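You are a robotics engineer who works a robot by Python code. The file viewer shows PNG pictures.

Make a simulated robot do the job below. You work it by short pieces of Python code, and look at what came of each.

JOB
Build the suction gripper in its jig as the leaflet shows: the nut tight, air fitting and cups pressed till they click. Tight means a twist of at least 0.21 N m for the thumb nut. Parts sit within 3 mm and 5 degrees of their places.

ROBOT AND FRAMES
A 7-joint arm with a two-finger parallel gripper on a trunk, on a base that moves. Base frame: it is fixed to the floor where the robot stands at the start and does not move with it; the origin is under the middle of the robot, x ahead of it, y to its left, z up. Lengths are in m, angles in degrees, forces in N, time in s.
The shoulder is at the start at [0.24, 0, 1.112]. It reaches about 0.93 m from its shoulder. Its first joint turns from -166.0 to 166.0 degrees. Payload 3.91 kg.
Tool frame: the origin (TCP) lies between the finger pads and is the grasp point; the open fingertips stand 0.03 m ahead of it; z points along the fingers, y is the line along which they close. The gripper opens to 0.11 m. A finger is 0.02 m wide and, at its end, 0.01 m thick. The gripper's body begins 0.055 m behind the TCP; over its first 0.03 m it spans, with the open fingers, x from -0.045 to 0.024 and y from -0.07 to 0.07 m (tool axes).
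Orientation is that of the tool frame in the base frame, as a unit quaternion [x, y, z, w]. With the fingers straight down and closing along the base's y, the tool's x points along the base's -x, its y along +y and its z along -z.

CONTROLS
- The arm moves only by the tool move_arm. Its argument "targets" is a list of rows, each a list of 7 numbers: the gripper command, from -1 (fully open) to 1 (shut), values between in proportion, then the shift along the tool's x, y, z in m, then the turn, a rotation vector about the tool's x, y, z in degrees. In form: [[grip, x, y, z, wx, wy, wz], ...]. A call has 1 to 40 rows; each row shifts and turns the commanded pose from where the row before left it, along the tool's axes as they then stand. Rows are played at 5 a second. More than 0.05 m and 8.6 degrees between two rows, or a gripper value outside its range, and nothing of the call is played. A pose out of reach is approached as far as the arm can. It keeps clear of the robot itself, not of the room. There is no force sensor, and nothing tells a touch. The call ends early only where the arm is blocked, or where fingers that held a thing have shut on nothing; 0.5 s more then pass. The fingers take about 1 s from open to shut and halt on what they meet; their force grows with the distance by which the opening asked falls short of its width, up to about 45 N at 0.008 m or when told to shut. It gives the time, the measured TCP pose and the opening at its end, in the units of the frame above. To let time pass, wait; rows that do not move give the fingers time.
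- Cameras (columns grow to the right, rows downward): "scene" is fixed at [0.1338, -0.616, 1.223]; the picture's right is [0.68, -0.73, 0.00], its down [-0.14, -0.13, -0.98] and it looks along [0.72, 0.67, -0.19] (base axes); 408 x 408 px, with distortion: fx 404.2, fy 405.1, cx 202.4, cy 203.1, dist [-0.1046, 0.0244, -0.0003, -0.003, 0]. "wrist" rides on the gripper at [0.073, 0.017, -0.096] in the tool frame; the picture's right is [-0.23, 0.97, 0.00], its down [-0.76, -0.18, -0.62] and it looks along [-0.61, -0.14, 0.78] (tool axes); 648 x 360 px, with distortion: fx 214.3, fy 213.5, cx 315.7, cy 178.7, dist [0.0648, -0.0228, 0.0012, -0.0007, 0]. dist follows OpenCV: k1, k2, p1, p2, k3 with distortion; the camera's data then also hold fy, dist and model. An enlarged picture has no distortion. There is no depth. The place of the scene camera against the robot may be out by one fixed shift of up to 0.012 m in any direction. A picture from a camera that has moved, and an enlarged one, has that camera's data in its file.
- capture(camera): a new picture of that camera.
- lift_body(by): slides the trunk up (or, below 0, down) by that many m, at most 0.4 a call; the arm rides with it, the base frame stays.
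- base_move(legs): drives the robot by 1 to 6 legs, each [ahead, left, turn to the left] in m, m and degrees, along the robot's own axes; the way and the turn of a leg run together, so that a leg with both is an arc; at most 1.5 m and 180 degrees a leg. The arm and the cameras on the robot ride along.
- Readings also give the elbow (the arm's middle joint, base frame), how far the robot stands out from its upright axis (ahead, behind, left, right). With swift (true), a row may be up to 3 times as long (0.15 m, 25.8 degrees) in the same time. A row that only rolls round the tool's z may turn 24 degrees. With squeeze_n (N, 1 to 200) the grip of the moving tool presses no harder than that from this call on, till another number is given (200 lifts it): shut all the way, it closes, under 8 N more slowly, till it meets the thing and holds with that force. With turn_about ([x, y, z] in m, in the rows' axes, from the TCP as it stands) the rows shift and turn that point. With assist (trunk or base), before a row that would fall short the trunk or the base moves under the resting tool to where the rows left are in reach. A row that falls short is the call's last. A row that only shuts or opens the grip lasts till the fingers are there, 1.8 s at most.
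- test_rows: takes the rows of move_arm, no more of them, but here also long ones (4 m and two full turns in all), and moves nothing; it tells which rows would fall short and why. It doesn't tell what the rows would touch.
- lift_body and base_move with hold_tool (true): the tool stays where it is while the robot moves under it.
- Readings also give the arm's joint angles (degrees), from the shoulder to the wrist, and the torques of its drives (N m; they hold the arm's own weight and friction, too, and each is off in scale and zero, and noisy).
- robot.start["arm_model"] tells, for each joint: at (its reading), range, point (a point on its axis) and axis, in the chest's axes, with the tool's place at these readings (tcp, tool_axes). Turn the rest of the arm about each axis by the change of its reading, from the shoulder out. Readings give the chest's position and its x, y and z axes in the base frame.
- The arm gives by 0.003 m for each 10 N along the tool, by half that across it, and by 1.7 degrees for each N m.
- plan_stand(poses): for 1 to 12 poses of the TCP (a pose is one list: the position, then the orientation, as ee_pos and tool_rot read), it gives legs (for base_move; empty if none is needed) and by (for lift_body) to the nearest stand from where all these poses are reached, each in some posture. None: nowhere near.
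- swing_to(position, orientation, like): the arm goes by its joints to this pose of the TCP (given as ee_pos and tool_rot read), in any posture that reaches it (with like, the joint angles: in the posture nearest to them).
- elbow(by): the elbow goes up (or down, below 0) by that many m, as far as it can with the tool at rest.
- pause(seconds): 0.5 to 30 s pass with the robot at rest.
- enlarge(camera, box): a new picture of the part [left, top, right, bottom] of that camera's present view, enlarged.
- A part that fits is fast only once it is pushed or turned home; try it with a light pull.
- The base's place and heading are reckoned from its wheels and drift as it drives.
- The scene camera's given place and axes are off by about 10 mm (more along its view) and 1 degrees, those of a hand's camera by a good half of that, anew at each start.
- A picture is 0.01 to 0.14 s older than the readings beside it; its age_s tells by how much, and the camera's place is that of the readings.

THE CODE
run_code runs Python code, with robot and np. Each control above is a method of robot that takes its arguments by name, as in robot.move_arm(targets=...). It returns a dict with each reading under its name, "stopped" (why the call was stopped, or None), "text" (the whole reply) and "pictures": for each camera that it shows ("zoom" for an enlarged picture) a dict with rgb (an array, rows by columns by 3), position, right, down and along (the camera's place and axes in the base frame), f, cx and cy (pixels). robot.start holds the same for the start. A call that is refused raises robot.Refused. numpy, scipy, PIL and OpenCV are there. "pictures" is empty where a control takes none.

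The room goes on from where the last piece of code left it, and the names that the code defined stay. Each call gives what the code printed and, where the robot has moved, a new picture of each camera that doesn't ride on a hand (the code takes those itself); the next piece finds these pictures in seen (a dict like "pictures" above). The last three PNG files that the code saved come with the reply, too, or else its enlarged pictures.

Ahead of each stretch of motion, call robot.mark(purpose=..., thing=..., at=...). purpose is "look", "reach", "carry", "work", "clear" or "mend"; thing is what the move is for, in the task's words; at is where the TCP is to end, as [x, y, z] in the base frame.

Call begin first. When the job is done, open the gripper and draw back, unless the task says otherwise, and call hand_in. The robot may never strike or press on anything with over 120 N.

Request:
begin()

```text
The code runs in /workdir/runs/start0.
time_s: 0.0
ee_pos: [0.4714, -0.3463, 1.1663]
tool_rot: [0.0, 1.0, -0.001, 0.001]
gripper_width: 0.1101
joint angles: [-0.9, 108.7, 63.7, 105.8, 63.5, 108.5, 66.4]
joint torques: [-1.4, 9.98, -7.57, -3.55, -0.11, 0.09, 0.22]
elbow: [0.5789, -0.0268, 1.2448]
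trunk travel left (down, up): [-0.627, 0.056]
robot x, y, heading: [0.0014, -0.0059, 0.2]
stands out: [0.649, 0.34, 0.34, 0.417]
chest position: [0.1394, -0.0, 1.1122]
chest axes: [[1.0, 0.0, 0.0], [0.0, 1.0, 0.0], [0.0, 0.0, 1.0]]
at 0 s; pictures: scene
```

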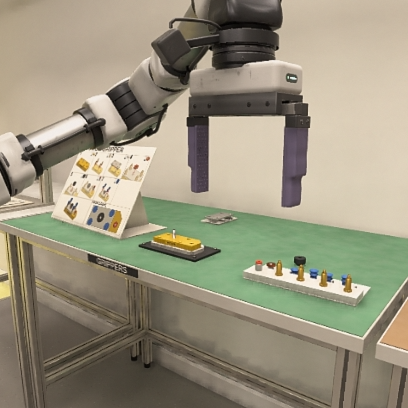

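```python
from PIL import Image
import cv2
def sv(p,name): Image.fromarray(p['rgb']).save(name)
r=robot.enlarge(camera='scene',box=[50,140,160,250]); z1=r['pictures']['zoom']; sv(z1,'z1.png')
print({k:(v if k!='rgb' else v.shape) for k,v in z1.items()})
r=robot.enlarge(camera='scene',box=[235,215,375,355]); z2=r['pictures']['zoom']; sv(z2,'z2.png')
r=robot.capture(camera='wrist'); w=r['pictures']['wrist']; sv(w,'w.png')
print({k:(v if k!='rgb' else v.shape) for k,v in w.items()})
print(robot.start.keys()); print(robot.start['arm_model'])
```

```text
{'position': array([ 0.1338, -0.616 ,  1.223 ]), 'right': array([ 0.6839, -0.7296,  0.    ]), 'down': array([-0.1374, -0.1288, -0.9821]), 'along': array([ 0.7165,  0.6716, -0.1884]), 'f': 1472.5, 'cx': 562.5, 'cy': 233.8, 'age_s': 0.036, 'rgb': (408, 408, 3)}
{'position': array([ 0.3971, -0.3304,  1.2609]), 'right': array([2.288e-01, 9.734e-01, 3.000e-04]), 'down': array([ 0.7613, -0.1792,  0.6232]), 'along': array([ 0.6068, -0.1423, -0.782 ]), 'f': 214.3, 'cx': 315.7, 'cy': 178.7, 'fy': 213.5, 'dist': array([ 0.0648, -0.0228,  0.0012, -0.0007,  0.    ]), 'model': 'radial', 'age_s': 0.026, 'rgb': (360, 648, 3)}
dict_keys(['stopped', 'text', 'time_s', 'ee_pos', 'tool_rot', 'gripper_width', 'joint angles', 'joint torques', 'elbow', 'trunk travel left (down, up)', 'robot x, y, heading', 'stands out', 'chest position', 'chest axes', 'pictures', 'arm_model'])
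{'at': [-0.94, 108.73, 63.65, 105.79, 63.52, 108.5, 66.38], 'range': [[-164.0, 164.0], [-66.0, 124.0], [-147.0, 147.0], [2.0, 147.0], [-164.0, 164.0], [-115.0, 115.0], [-172.0, 172.0]], 'point': [[0.1, 0.0, 0.1], [0.1, 0.0, 0.0], [0.2023, 0.0017, 0.0347], [0.4364, -0.0261, 0.1304], [0.4235, -0.1342, 0.1819], [0.3303, -0.3469, 0.2595], [0.3303, -0.3469, 0.1895]], 'axis': [[0.0, 0.0, -1.0], [0.0165, -0.9999, 0.0], [0.9469, 0.0156, 0.3211], [0.295, -0.439, -0.8487], [-0.3807, -0.8687, 0.317], [0.916, -0.4012, 0.0005], [0.0006, 0.0, -1.0]], 'slides': [False, False, False, False, False, False, False], 'tcp': [0.3304, -0.3469, 0.0545], 'tool_axes': [[-1.0, 0.0005, -0.0006], [0.0005, 1.0, 0.0], [0.0006, 0.0, -1.0]]}
at 0 s; pictures: z1.png, z2.png, w.png
```

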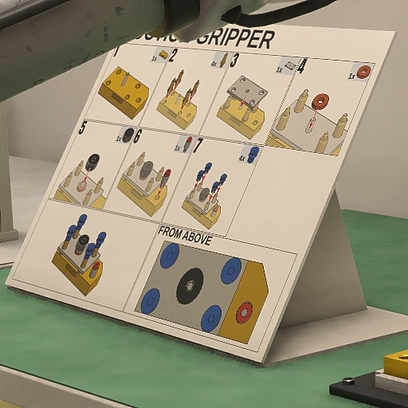

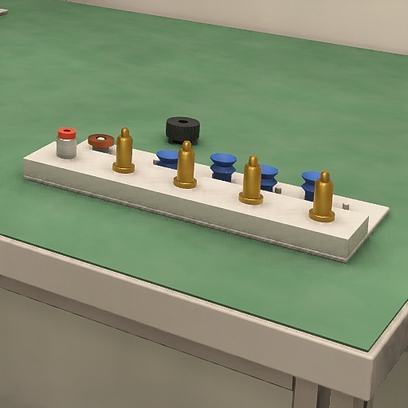

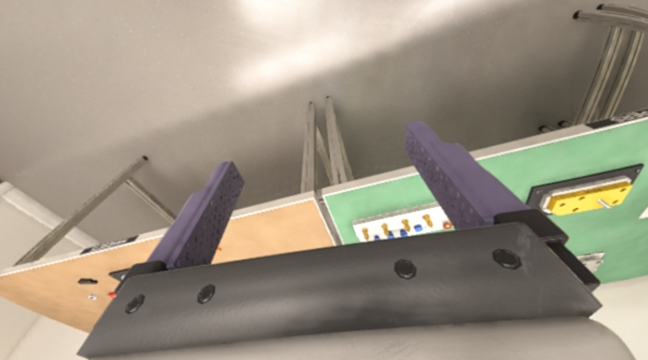

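```python
def zoom(box,name,cam='scene',scale=2):
    r=robot.enlarge(camera=cam,box=box); z=r['pictures']['zoom']
    im=Image.fromarray(z['rgb']); im=im.resize((im.width*scale,im.height*scale),Image.BICUBIC); im.save(name)
    return z
zoom([70,145,120,195],'z1.png'); zoom([105,145,155,195],'z2.png'); zoom([58,170,125,237],'z3.png')
```

```text
at 0 s; pictures: z1.png, z2.png, z3.png
```

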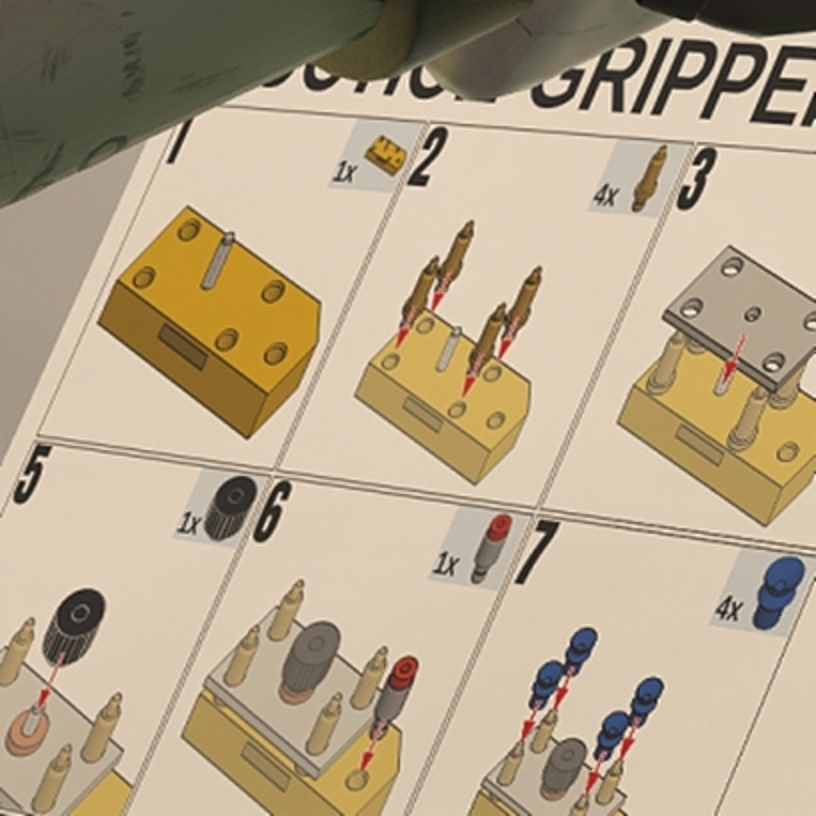

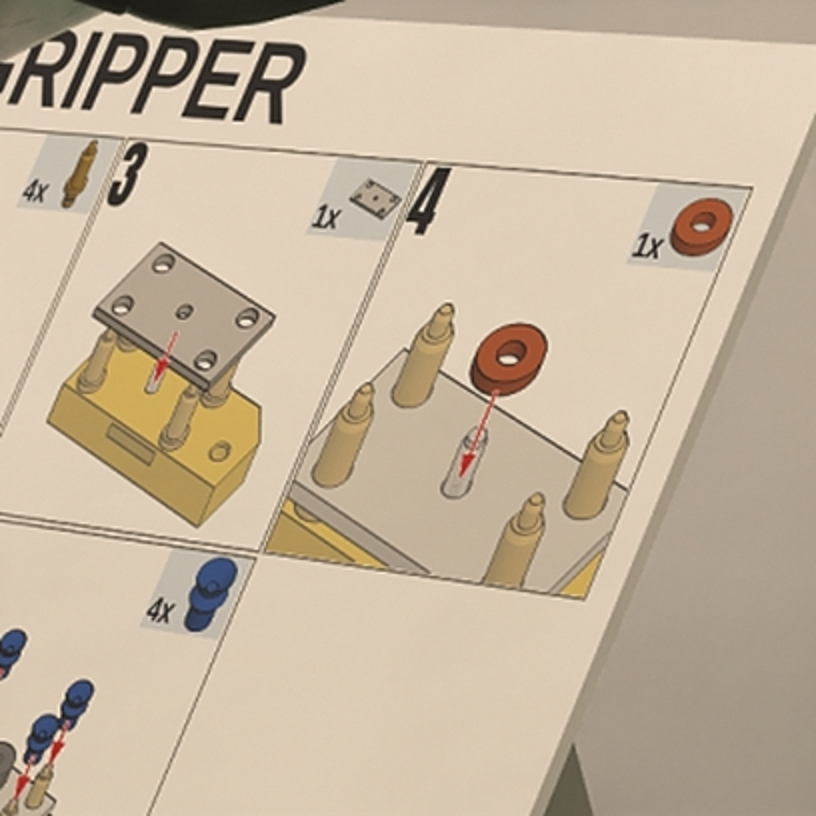

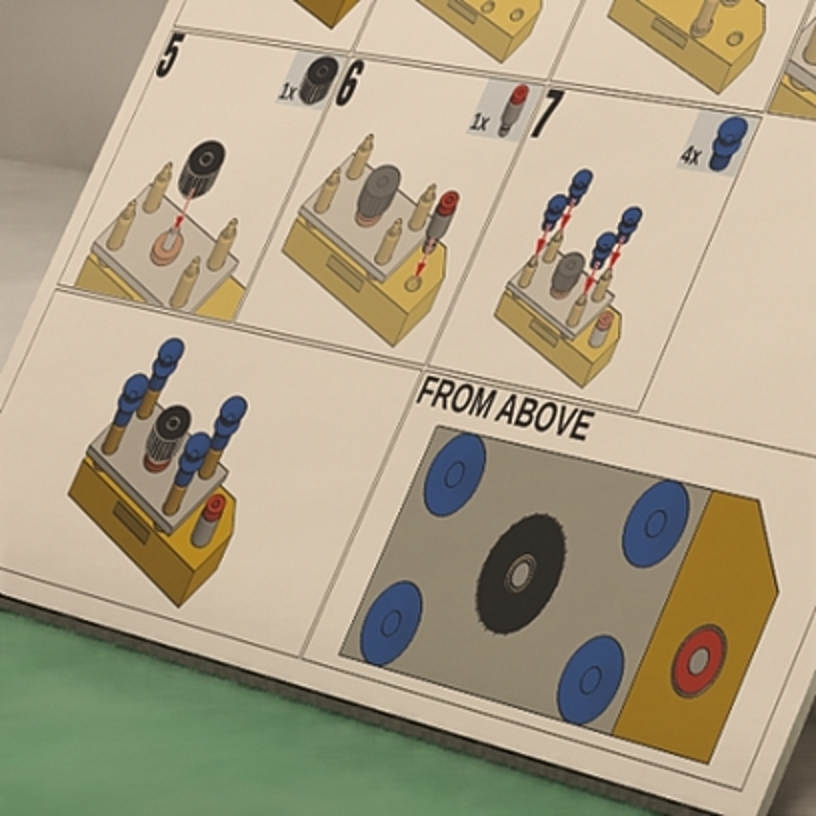

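```python
zj=zoom([135,205,225,295],'z1.png'); zp=zoom([190,190,250,250],'z2.png'); zt=zoom([238,240,308,310],'z3.png')
```

```text
at 0 s; pictures: z1.png, z2.png, z3.png
```

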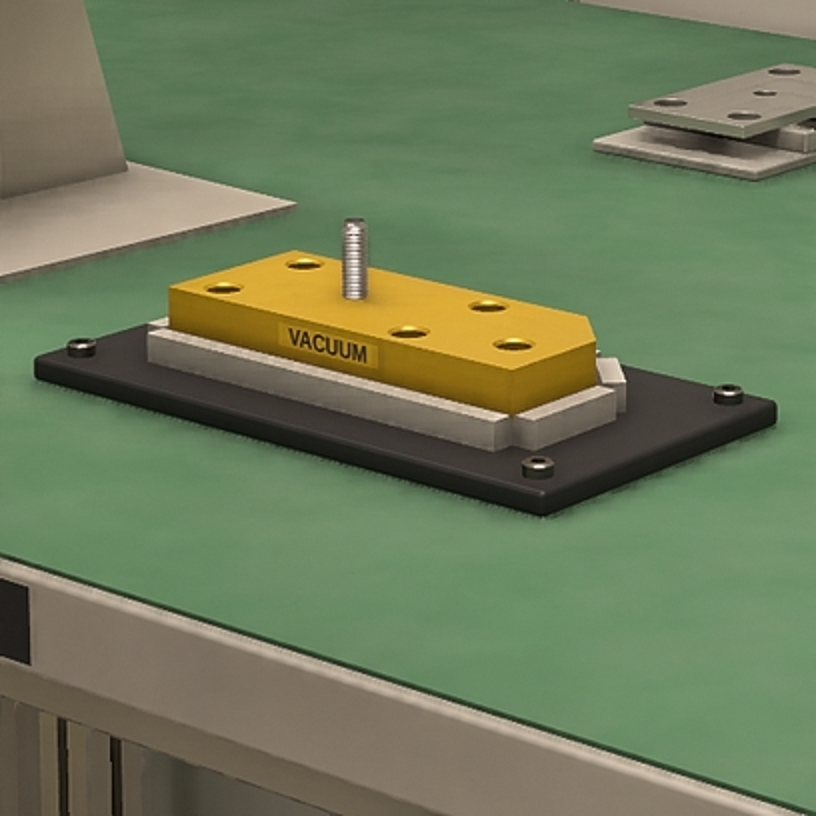

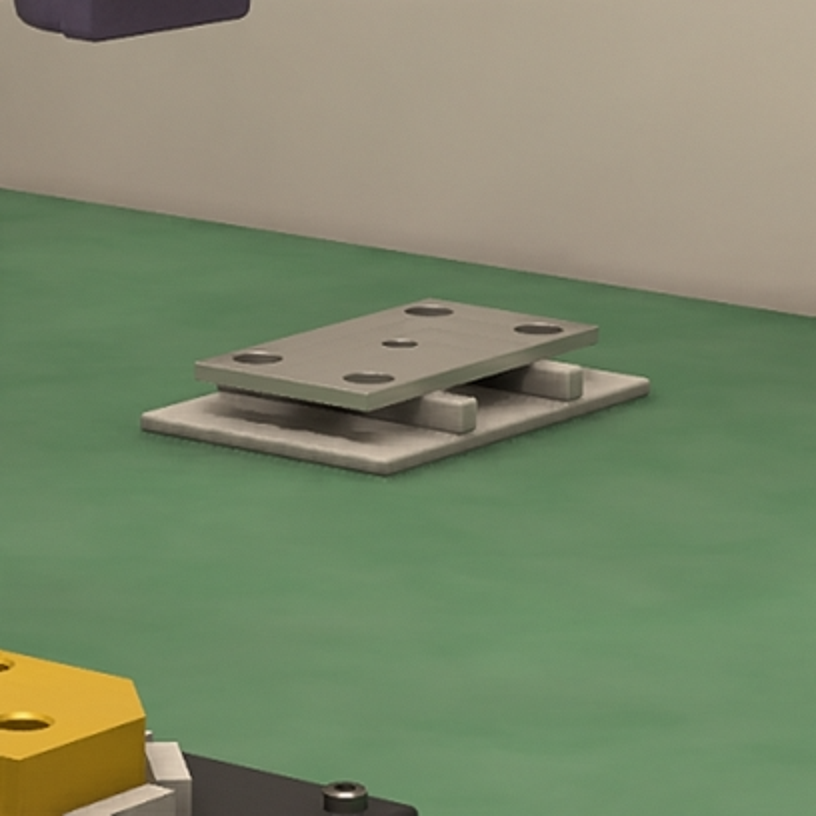

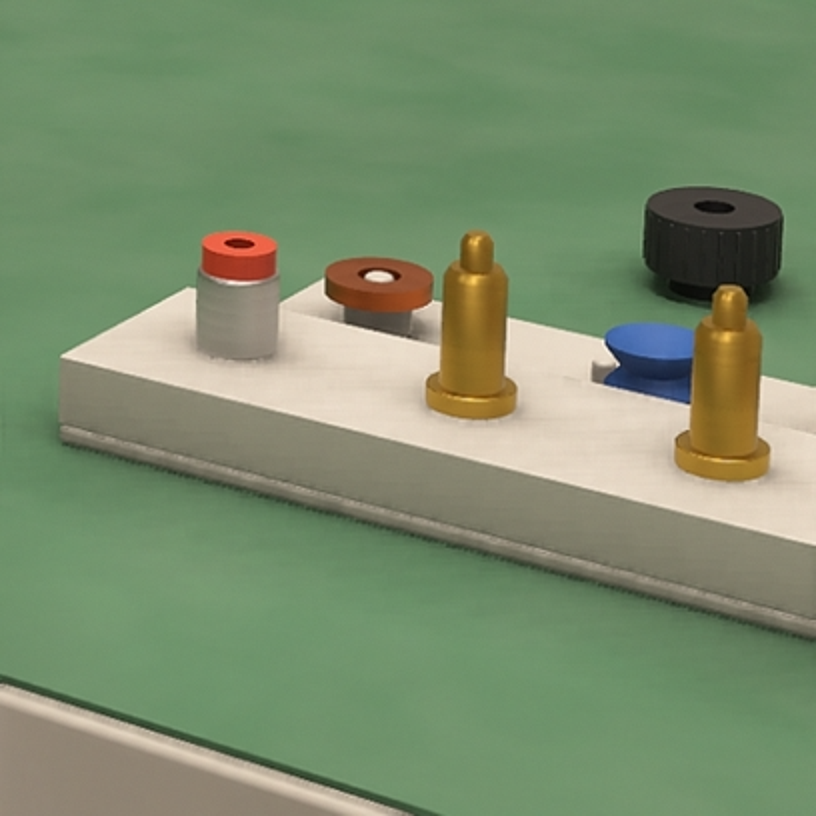

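```python
zt2=zoom([300,250,370,320],'z1.png'); zw1=zoom([345,170,455,280],'z2.png',cam='wrist'); zw2=zoom([520,140,648,268],'z3.png',cam='wrist')
print({k:(v if k!='rgb' else v.shape) for k,v in zw1.items()})
```

```text
{'position': array([ 0.3971, -0.3304,  1.2609]), 'right': array([2.288e-01, 9.734e-01, 3.000e-04]), 'down': array([ 0.7613, -0.1792,  0.6232]), 'along': array([ 0.6068, -0.1423, -0.782 ]), 'f': 706.9, 'cx': 51.1, 'cy': 28.8, 'age_s': 0.026, 'rgb': (359, 648, 3)}
at 0 s; pictures: z1.png, z2.png, z3.png
```

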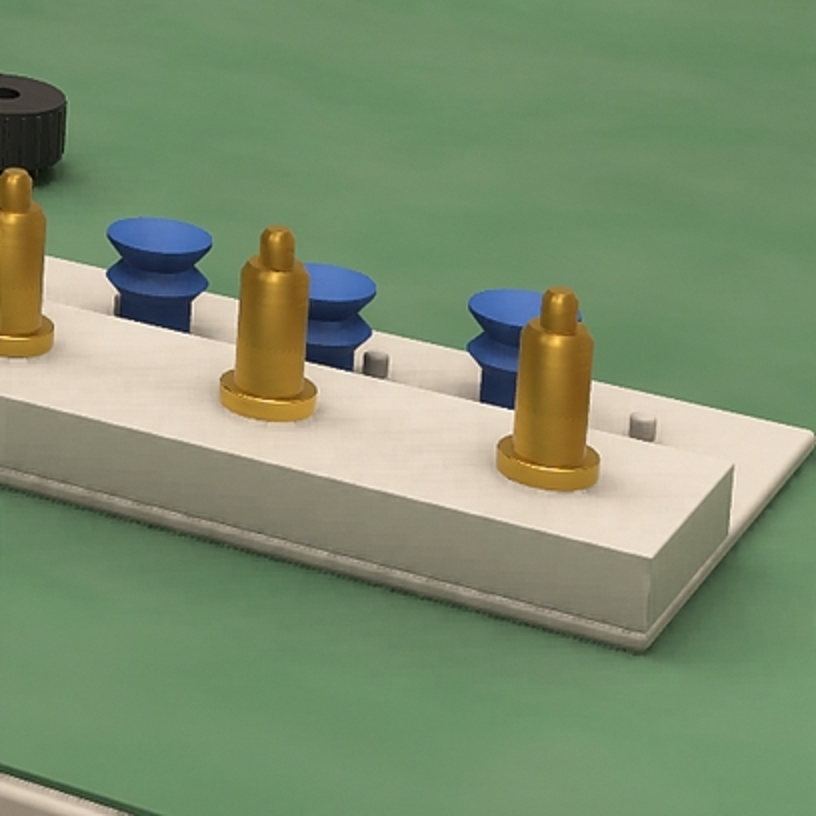

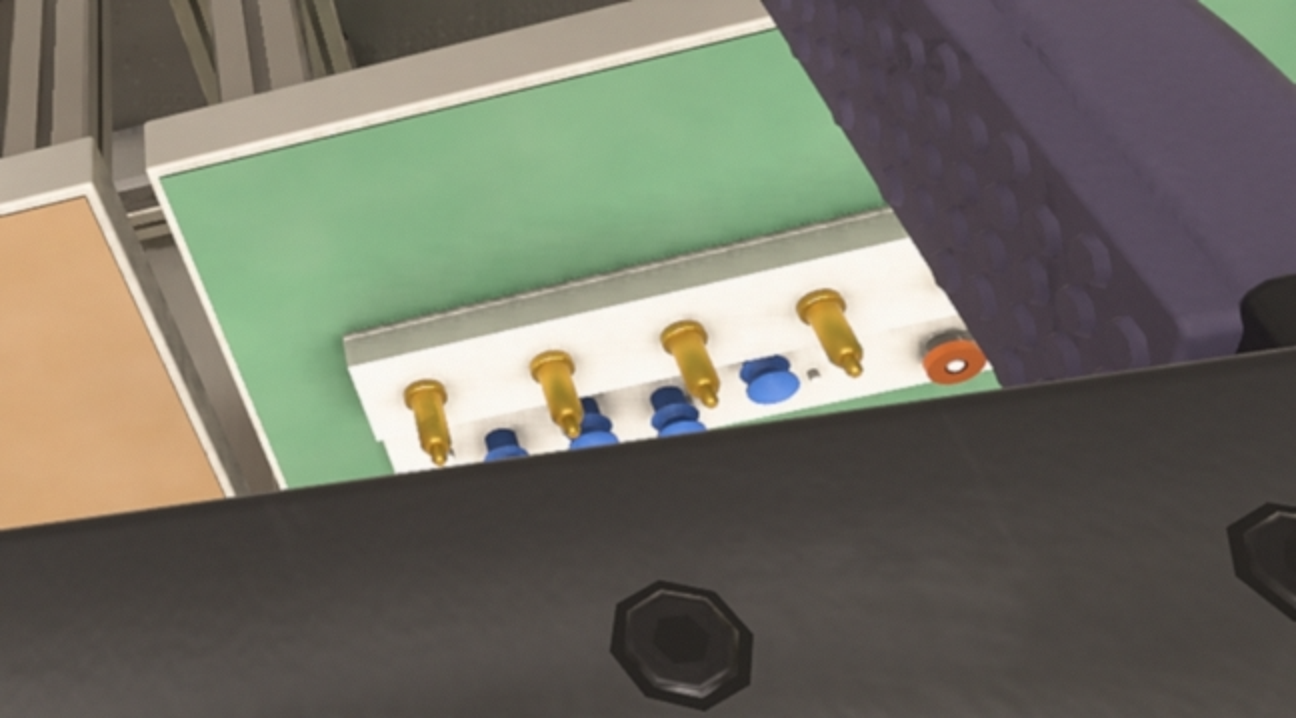

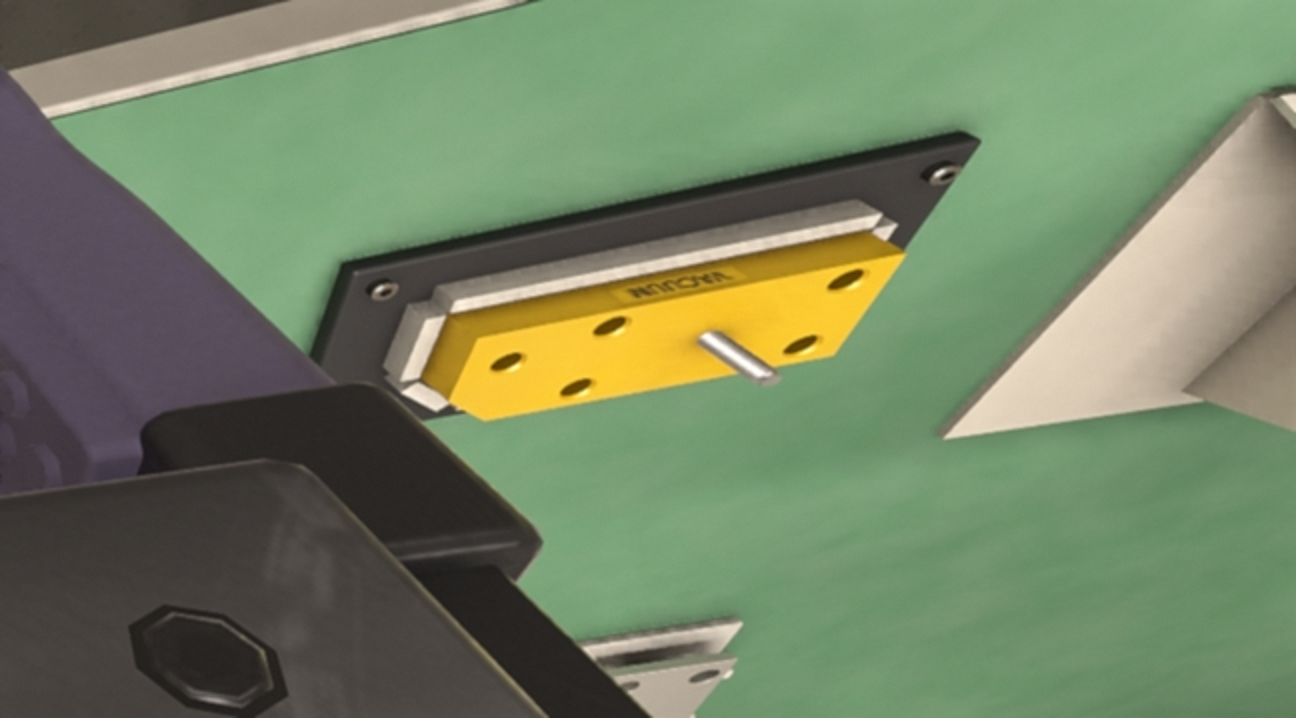

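```python
from scipy.spatial.transform import Rotation as Rot
from scipy.optimize import least_squares
np.set_printoptions(precision=4,suppress=True,linewidth=150)
def ray(p,u,v,s=2):
    u=(u+0.5)/s-0.5; v=(v+0.5)/s-0.5
    if 'dist' in p:
        K=np.array([[p['f'],0,p['cx']],[0,p['fy'],p['cy']],[0,0,1]])
        x,y=cv2.undistortPoints(np.array([[[u,v]]],float),K,np.array(p['dist']))[0,0]
    else:
        x=(u-p['cx'])/p['f']; y=(v-p['cy'])/p['f']
    d=x*p['right']+y*p['down']+p['along']
    return np.array(p['position']),d/np.linalg.norm(d)
def tri(rays):
    A=np.zeros((3,3));b=np.zeros(3)
    for o,d in rays:
        M=np.eye(3)-np.outer(d,d);A+=M;b+=M@o
    X=np.linalg.solve(A,b)
    return X,[float(np.round(np.linalg.norm(np.cross(X-o,d))*1000,1)) for o,d in rays]
def atz(r,z):
    o,d=r; return o+d*(z-o[2])/d[2]
pairs={
'stem1tip':[(zt,477,232),(zw1,855,372)],
'stem2tip':[(zt,730,287),(zw1,711,402)],
'stem3tip':[(zt2,277,228),(zw1,573,433)],
'stem4tip':[(zt2,560,289),(zw1,440,461)],
'washer':[(zt,379,276),(zw1,956,365)],
'traycornertop':[(zt2,650,557),(zw1,350,367)],
'hFL':[(zj,223,288),(zw2,846,280)],
'hBL':[(zj,303,263),(zw2,801,345)],
'hFR':[(zj,408,331),(zw2,610,326)],
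'hBR':[(zj,487,305),(zw2,576,388)],
'hAir':[(zj,512,344),(zw2,507,362)],
'studtop':[(zj,355,220),(zw2,771,379)],
'scrFR':[(zj,537,461),(zw2,384,292)],
'scrFL':[(zj,81,343),(zw2,944,176)],
'plateFLhole':[(zp,257,357),(zw2,704,677)],
}
for k,v in pairs.items(): print(k,*tri([ray(*a) for a in v]))
```

```text
stem1tip [ 0.8614 -0.1606  0.9322] [4.6, 4.6]
stem2tip [ 0.8698 -0.2103  0.9308] [4.7, 4.7]
stem3tip [ 0.8794 -0.2602  0.929 ] [4.3, 4.3]
stem4tip [ 0.8871 -0.3112  0.928 ] [4.3, 4.3]
washer [ 0.918  -0.1021  0.8949] [4.5, 4.5]
traycornertop [ 0.8662 -0.339   0.8923] [3.8, 3.8]
hFL [0.8272 0.1993 0.9258] [3.3, 3.3]
hBL [0.8621 0.2024 0.9259] [3.6, 3.6]
hFR [0.8378 0.1303 0.9234] [3.8, 3.8]
hBR [0.8755 0.1357 0.9222] [4.0, 4.0]
hAir [0.8545 0.1043 0.9208] [3.9, 3.9]
studtop [0.8486 0.1648 0.9489] [4.3, 4.3]
scrFR [0.8254 0.0654 0.9012] [3.6, 3.6]
scrFL [0.7991 0.2317 0.9081] [2.5, 2.5]
plateFLhole [1.1671 0.3287 0.9059] [6.0, 6.0]
at 0 s; pictures: none, as the robot has not moved
```

```python
s0=robot.capture(camera='scene')['pictures']['scene']
Image.fromarray(s0['rgb']).resize((1224,1224),Image.BICUBIC).save('s.png')
for uv in [(0,222),(363,339),(100,255),(408,280)]:
    print(uv,atz(ray(s0,*uv,s=1),0.88))
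for uv in [(322,190),(648,113),(500,148)]:
    print('w',uv,atz(ray(w,*uv,s=1),0.88))
def quat(yaw):  # tool down, yaw about base z
    return (Rot.from_euler('z',yaw,degrees=True)*Rot.from_quat([0,1,0,0])).as_quat()
def pose(p,yaw): return list(map(float,p))+list(map(float,quat(yaw)))
P=[pose([0.89,-0.31,0.93],9),pose([0.93,-0.29,0.92],9),pose([0.83,0.2,0.95],9),pose([0.85,0.165,1.03],9),pose([1.2,0.33,0.93],9),pose([1.2,0.33,1.0],9),pose([1.0,-0.1,0.92],9)]
print(robot.plan_stand(poses=P)['text'])
print(robot.plan_stand(poses=P[:4]+P[-1:])['text'])
zg=zoom([170,80,320,230],'z1.png')
Image.fromarray(w['rgb']).resize((1296,720),Image.BICUBIC).save('w.png')
```

```text
(0, 222) [0.6584 0.8977 0.88  ]
(363, 339) [ 0.7504 -0.4036  0.88  ]
(100, 255) [0.7047 0.2993 0.88  ]
(408, 280) [ 1.0781 -0.381   0.88  ]
w (322, 190) [ 0.7296 -0.393   0.88  ]
w (648, 113) [0.6807 0.2155 0.88  ]
w (500, 148) [ 0.6999 -0.0264  0.88  ]
legs: [[0.45, 0.15, 0.0]]
by: -0.2
legs: [[0.225, 0.0, 0.0]]
by: 0.0
at 0 s; pictures: scene, s.png, z1.png, w.png
```

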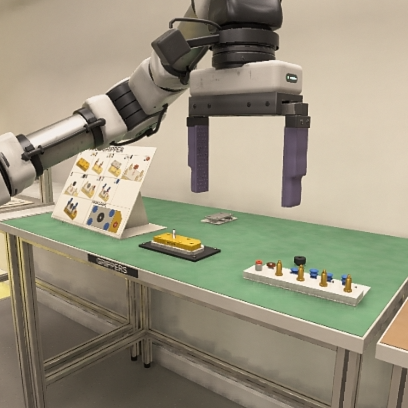

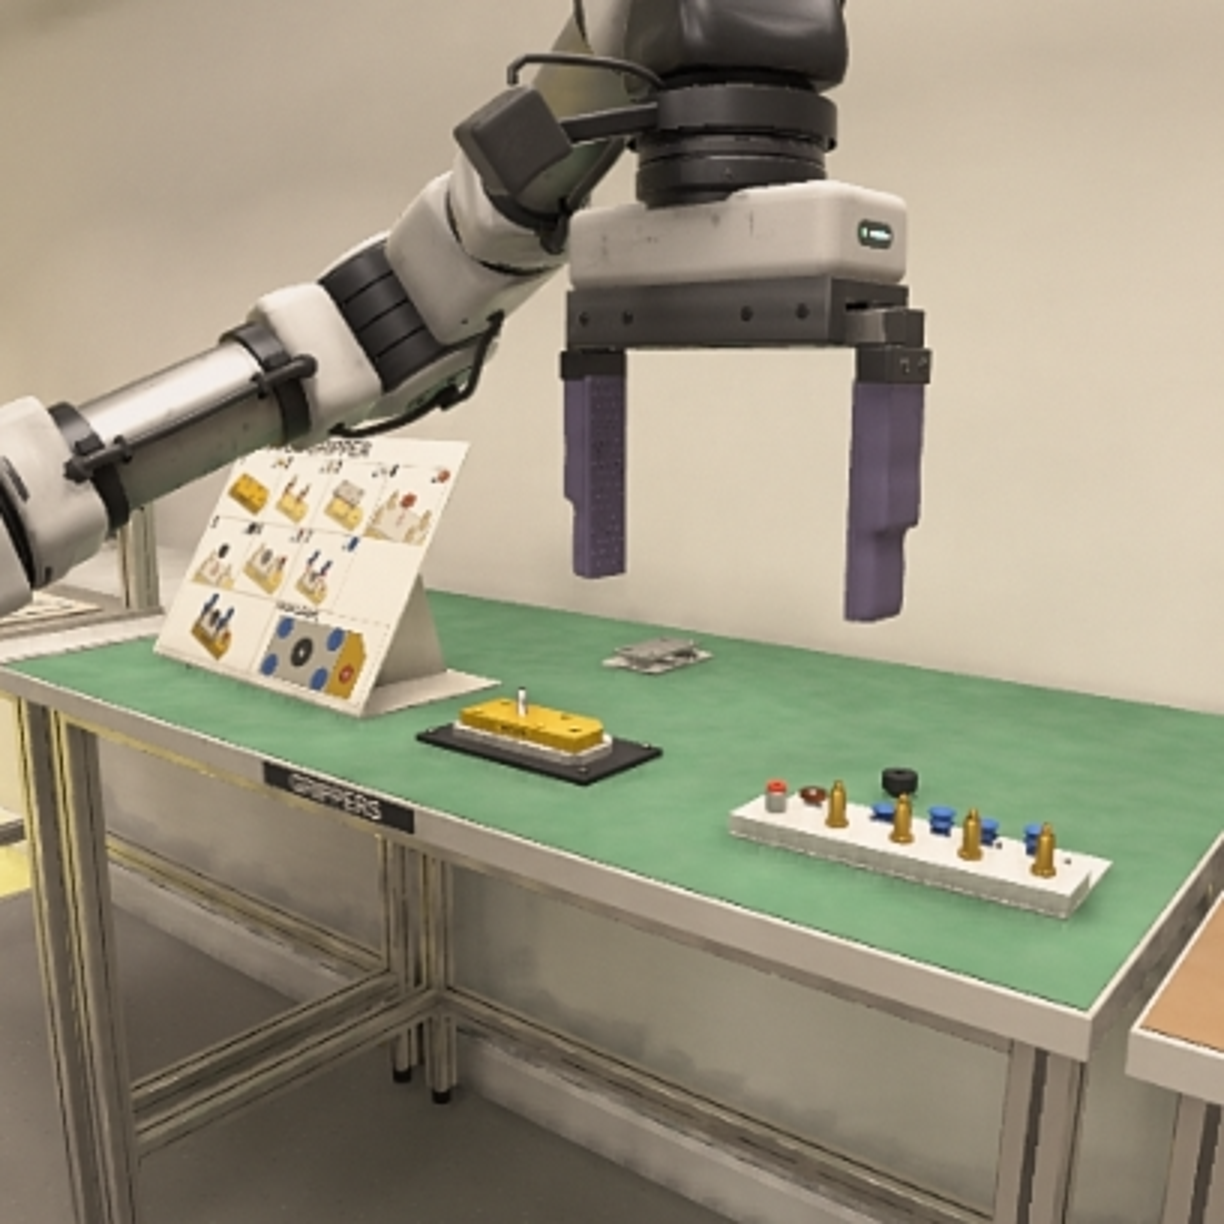

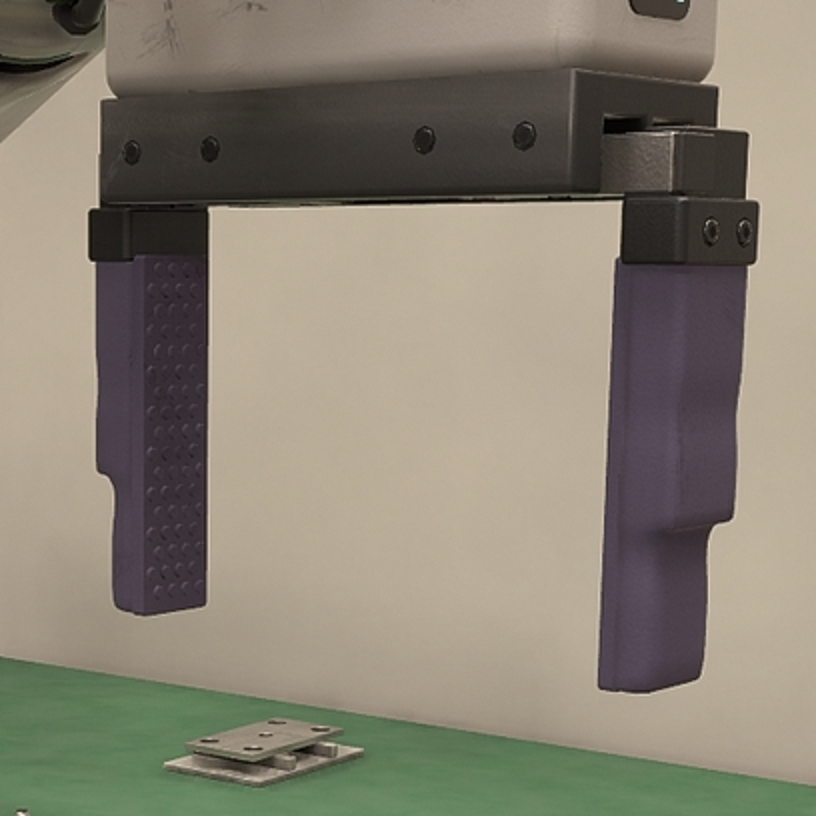

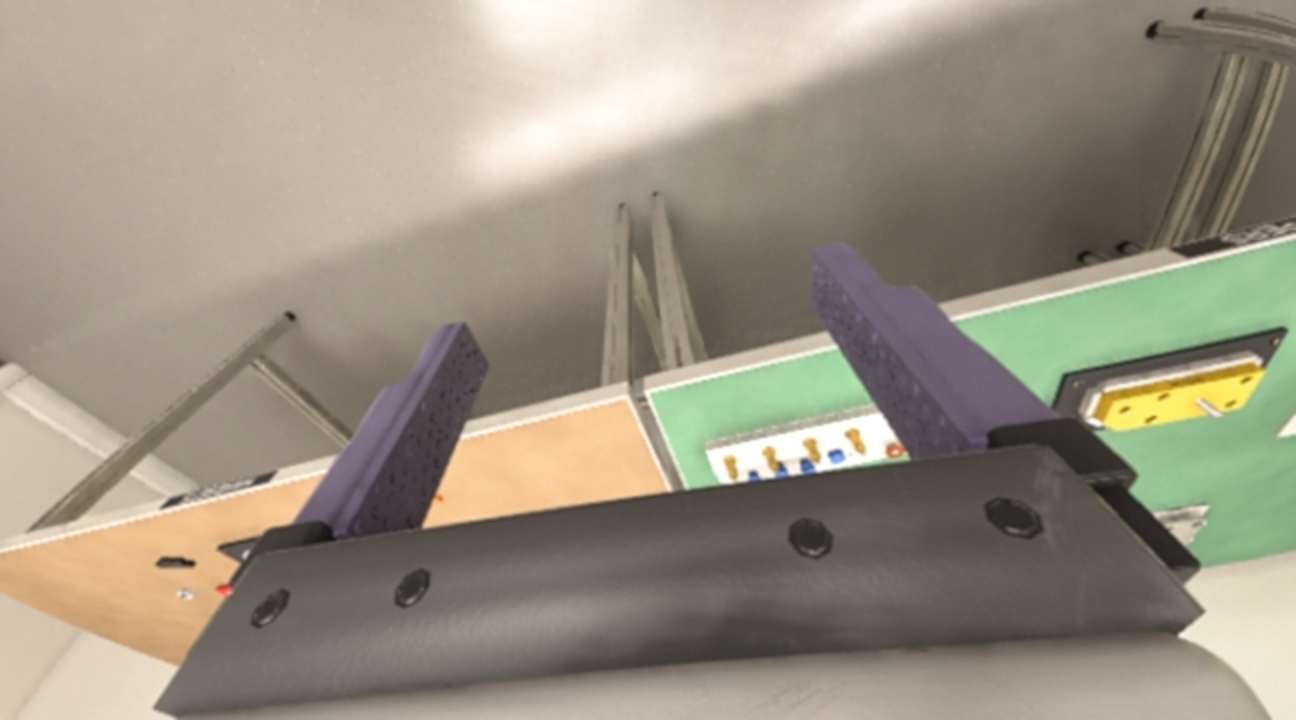

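```python
for k in ['ee_pos','tool_rot','joint angles','chest position','gripper_width']: print(k,[float(x) for x in np.atleast_1d(robot.start[k])])
print([float(x) for x in w['position']],[float(x) for x in w['right']])
zfa=zoom([185,140,293,200],'z1.png',cam='wrist'); zfb=zoom([365,105,473,165],'z2.png',cam='wrist')
zg2=zoom([180,120,310,250],'z3.png',scale=3)
```

```text
ee_pos [0.4714, -0.3463, 1.1663]
tool_rot [0.0, 1.0, -0.001, 0.001]
joint angles [-0.9, 108.7, 63.7, 105.8, 63.5, 108.5, 66.4]
chest position [0.1394, -0.0, 1.1122]
gripper_width [0.1101]
[0.3971, -0.3304, 1.2609] [0.2288, 0.9734, 0.0003]
at 0 s; pictures: z1.png, z2.png, z3.png
```

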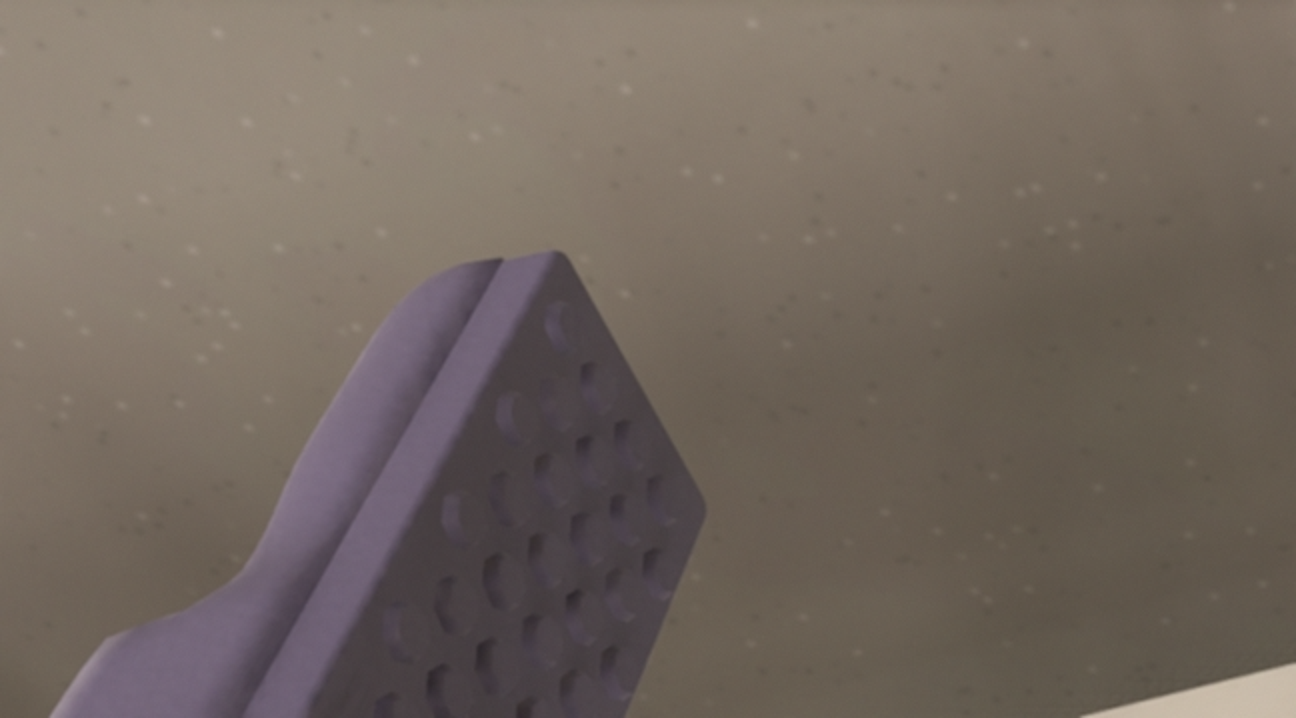

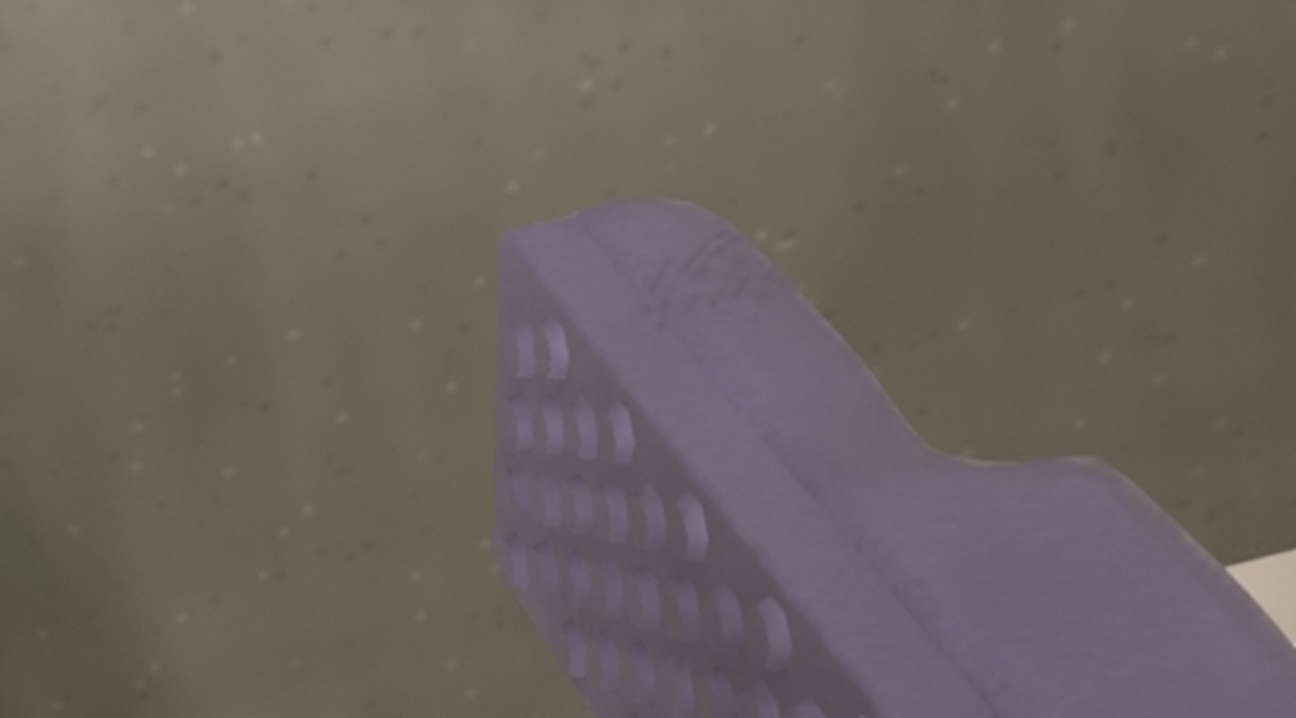

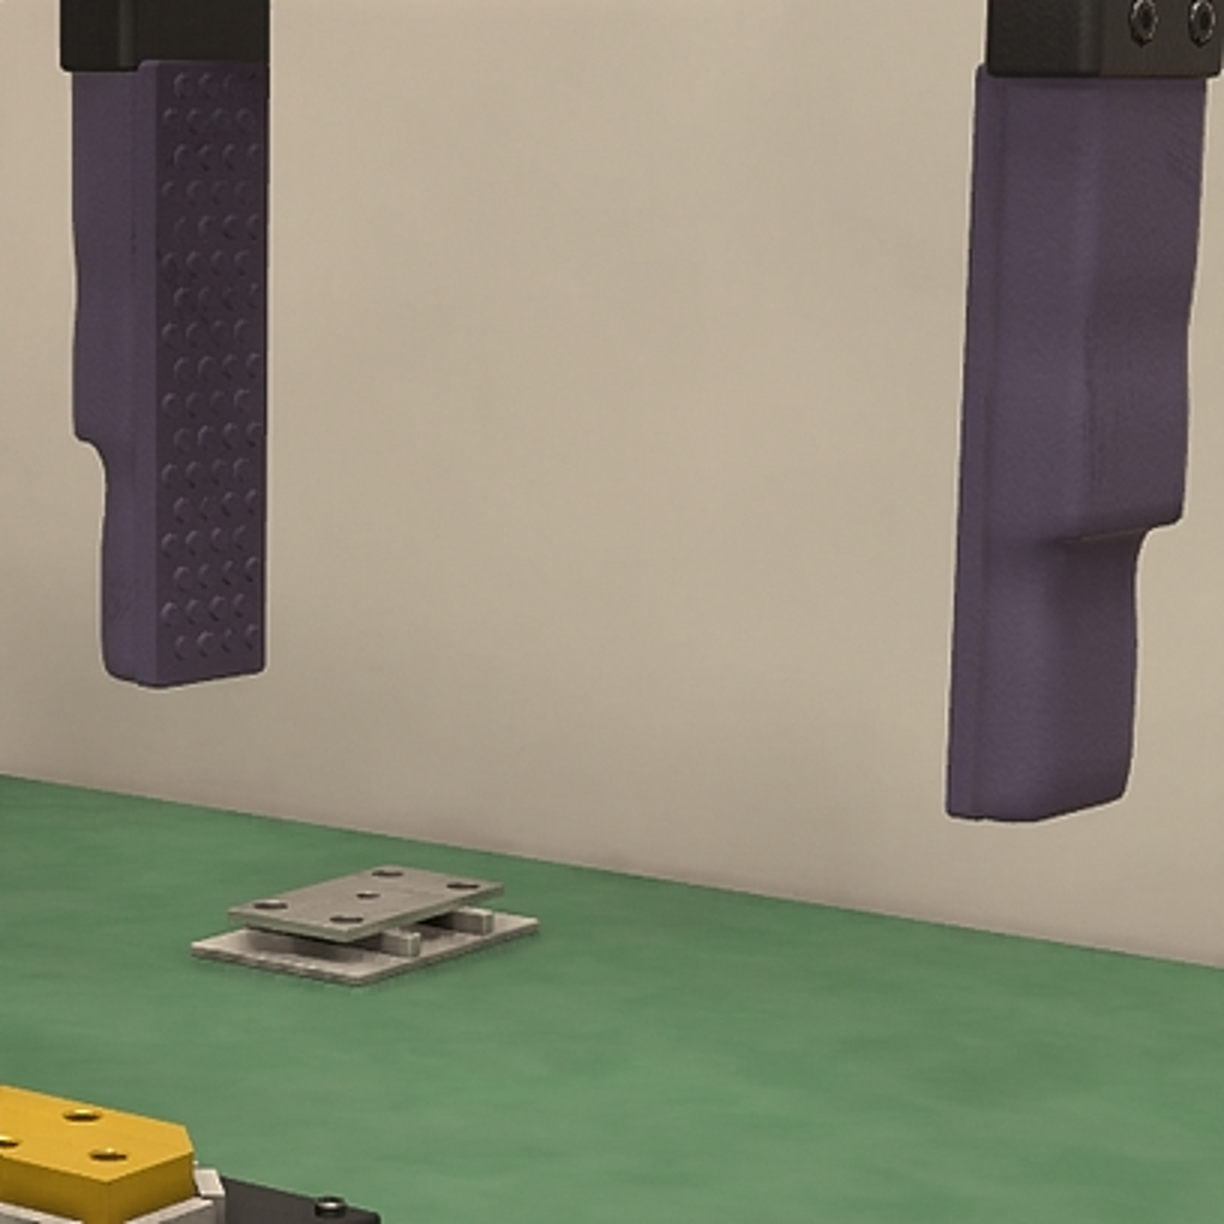

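```python
def nrm(p,u,v,s=2):
    u=(u+0.5)/s-0.5; v=(v+0.5)/s-0.5
    if 'dist' in p:
        K=np.array([[p['f'],0,p['cx']],[0,p['fy'],p['cy']],[0,0,1]])
        return cv2.undistortPointsIter(np.array([[[u,v]]],float),K,np.array(p['dist']),None,None,(3,50,1e-9))[0,0]
    return np.array([(u-p['cx'])/p['f'],(v-p['cy'])/p['f']])
def camR(p):
    return Rot.from_matrix(np.array([p['right'],p['down'],p['along']]).T)
AM=robot.start['arm_model']
def fk(q,chest=np.zeros(3),cR=np.eye(3),full=False):
    R=np.eye(3);t=np.zeros(3);pts=[];axs=[]
    for i in range(7):
        a=np.array(AM['axis'][i]);a=a/np.linalg.norm(a);p=np.array(AM['point'][i])
        pts.append(chest+cR@(R@p+t));axs.append(cR@R@a)
        Ri=Rot.from_rotvec(a*np.radians(q[i]-AM['at'][i])).as_matrix()
        t=t+R@(p-Ri@p);R=R@Ri
    P=chest+cR@(R@np.array(AM['tcp'])+t);RR=cR@R@np.array(AM['tool_axes']).T
    return (P,RR,np.array(pts),np.array(axs)) if full else (P,RR)
R0=Rot.from_matrix(np.array(AM['tool_axes']).T)
HE_R0=R0.inv()*camR(w); HE_t0=np.array([0.073,0.017,-0.096])
SC_R0=camR(s0); SC_t0=np.array(s0['position'])
POSES={0:dict(p=np.array([0.4704,-0.3469,1.166]),R=R0,st=0)}
OBS=[]
def add(pid,cam,name,p,u,v,s=2,sig=1.5):
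    OBS.append(dict(pid=pid,cam=cam,name=name,xy=nrm(p,u,v,s),sig=sig/s/p['f']))
for k,v in pairs.items():
    add(0,'s',k,*v[0],sig=2); add(0,'w',k,*v[1],sig=2.5)
g=0.055
add(0,'w',('F',1,-g),zfa,561,249,sig=3);add(0,'w',('F',-1,-g),zfa,709,509,sig=3)
add(0,'w',('F',1,g),zfb,500,234,sig=3);add(0,'w',('F',-1,g),zfb,496,570,sig=4)
add(0,'s',('F',1,g),zg2,157,687,3,3);add(0,'s',('F',-1,g),zg2,265,671,3,3);add(0,'s',('F',1,-g),zg2,946,815,3,3)
for i,(a,b) in enumerate(zip([(269,608),(412,588),(810,537),(1014,517)],[(524,136),(424,140),(210,149),(131,151)])):
    add(0,'w','T%d'%i,w,*a,sig=2);add(0,'s','T%d'%i,zg,*b,sig=2)
PT={k:tri([ray(*a) for a in v])[0] for k,v in pairs.items()}
for i,y in enumerate([-0.05,-0.025,0.025,0.05]): PT['T%d'%i]=np.array([0.02,y,-0.066])
LEVEL=[['hFL','hBL','hFR','hBR','hAir'],['stem1tip','stem2tip','stem3tip','stem4tip'],['scrFR','scrFL']]
CAL={}
CURST=0
def BA(verbose=True,sp=0.0005,sr=0.08):
    names=sorted({o['name'] for o in OBS if isinstance(o['name'],str)}); pids=sorted(POSES)
    sts=sorted({POSES[k]['st'] for k in pids}-{CURST})
    ni={n:15+3*i for i,n in enumerate(names)}; o1=15+3*len(names); pi={k:o1+6*i for i,k in enumerate(pids)}
    o2=o1+6*len(pids); si={k:o2+6*i for i,k in enumerate(sts)}
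    x0=np.zeros(o2+6*len(sts))
    for n in names: x0[ni[n]:ni[n]+3]=PT[n]
    if 'x15' in CAL: x0[:15]=CAL['x15']
    def unpack(x):
        HR=(Rot.from_rotvec(x[3:6])*HE_R0).as_matrix();Ht=HE_t0+x[0:3]
        SR=(Rot.from_rotvec(x[9:12])*SC_R0).as_matrix();St=SC_t0+x[6:9]
        PP={}
        for k in pids:
            d=x[pi[k]:pi[k]+6];p=POSES[k]['p']+d[:3];R=Rot.from_rotvec(d[3:])*POSES[k]['R']
            if POSES[k]['st']!=CURST:
                e=x[si[POSES[k]['st']]:][:6];E=Rot.from_rotvec(e[3:]);p=E.apply(p)+e[:3];R=E*R
            PP[k]=(p,R.as_matrix())
        return HR,Ht,SR,St,PP
    def res(x):
        HR,Ht,SR,St,PP=unpack(x);r=[]
        for o in OBS:
            p,R=PP[o['pid']];n=o['name']
            if not isinstance(n,str): X=p+R@np.array([n[1]*(0.01+x[12]),n[2]+np.sign(n[2])*x[13],0.03+x[14]])
            elif n[0]=='T': X=p+R@x[ni[n]:ni[n]+3]
            else: X=x[ni[n]:ni[n]+3]
            c=SR.T@(X-St) if o['cam']=='s' else HR.T@(R.T@(X-p)-Ht)
            r+=list((c[:2]/c[2]-o['xy'])/o['sig'])
        r+=list(x[0:3]/0.005)+list(x[3:6]/0.01)+list(x[6:9]/0.015)+list(x[9:12]/0.02)+list(x[12:15]/np.array([0.0005,0.0005,0.0005]))
        for k in pids: r+=list(x[pi[k]:pi[k]+3]/sp)+list(x[pi[k]+3:pi[k]+6]/np.radians(sr))
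        for k in sts: r+=list(x[si[k]:si[k]+6]/np.array([0.02,0.02,0.001,0.001,0.001,0.02]))
        for L in LEVEL:
            L=[n for n in L if n in ni]
            z=np.array([x[ni[n]+2] for n in L]); r+=list((z-z.mean())/0.0002)
        for n in names: r+=list((x[ni[n]:ni[n]+3]-x0[ni[n]:ni[n]+3])/0.3)
        return np.array(r)
    S=least_squares(res,x0,x_scale=0.001,loss='soft_l1',f_scale=2)
    x=S.x;HR,Ht,SR,St,PP=unpack(x);sd=np.sqrt(np.diag(np.linalg.pinv(S.jac.T@S.jac)))
    CAL.update(HR=HR,Ht=Ht,SR=SR,St=St,PP=PP,x15=x[:15].copy())
    for n in names: PT[n]=x[ni[n]:ni[n]+3].copy()
    if verbose:
        print('HE',x[:3]*1000,np.degrees(x[3:6]),'sd',sd[:3]*1000,np.degrees(sd[3:6]));print('SC',x[6:9]*1000,np.degrees(x[9:12]),'F',x[12:15]*1000)
        for k in sts: print('st',k,x[si[k]:si[k]+6])
        for k in pids: print('pose',k,np.round(x[pi[k]:pi[k]+3]*1000,2),np.round(np.degrees(x[pi[k]+3:pi[k]+6]),2))
        for n in names: print(n,PT[n],np.round(sd[ni[n]:ni[n]+3]*1000,1))
        rr=S.fun[:2*len(OBS)].reshape(-1,2);print('rms',np.sqrt((rr**2).mean()))
        for o,e in zip(OBS,rr):
            if np.abs(e).max()>2.5: print('out',o['pid'],o['cam'],o['name'],e)
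BA()
def sray(p,u,v,s=2):
    d=CAL['SR']@np.append(nrm(p,u,v,s),1);return CAL['St'],d/np.linalg.norm(d)
```

```text
HE [ 0.9927 -1.1588  6.351 ] [-0.1944  0.2595 -0.0588] sd [1.1296 0.6663 1.325 ] [0.2046 0.4351 0.1429]
SC [  9.6959  13.0561 -13.5715] [-0.1927 -0.2099  0.5498] F [-0.2723  0.3036 -0.0678]
pose 0 [-0.01 -0.01  0.01] [ 0.  0. -0.]
T0 [ 0.0235 -0.0455 -0.0633] [0.8 0.7 1. ]
T1 [ 0.0234 -0.025  -0.0633] [0.8 0.6 1. ]
T2 [ 0.0234  0.025  -0.0632] [1.  0.6 1.1]
T3 [ 0.0239  0.0454 -0.0634] [1.1 0.8 1.1]
hAir [0.8535 0.1127 0.9111] [6.1 6.8 4.7]
hBL [0.8698 0.2214 0.9111] [6.4 8.4 4.7]
hBR [0.8768 0.1466 0.9111] [6.4 7.3 4.7]
hFL [0.8342 0.2178 0.9111] [5.9 8.4 4.7]
hFR [0.8412 0.1433 0.9111] [5.9 7.3 4.7]
plateFLhole [1.1614 0.3356 0.8977] [13.9 13.7  7.7]
scrFL [0.8065 0.2519 0.8924] [5.6 8.8 4.7]
scrFR [0.8229 0.072  0.8924] [5.8 6.2 4.7]
stem1tip [ 0.843  -0.1618  0.9329] [4.3 2.8 3.9]
stem2tip [ 0.8489 -0.2108  0.9329] [4.4 2.4 3.9]
stem3tip [ 0.8549 -0.2599  0.9329] [4.4 2.  3.9]
stem4tip [ 0.861  -0.309   0.9329] [4.5 1.8 3.9]
studtop [0.857  0.1837 0.9342] [7.1 8.7 4.9]
traycornertop [ 0.8417 -0.3355  0.8984] [4.6 1.9 4.1]
washer [ 0.8979 -0.1046  0.8965] [5.7 3.8 4.7]
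rms 0.28030791389785636
at 0 s; pictures: none, as the robot has not moved
```

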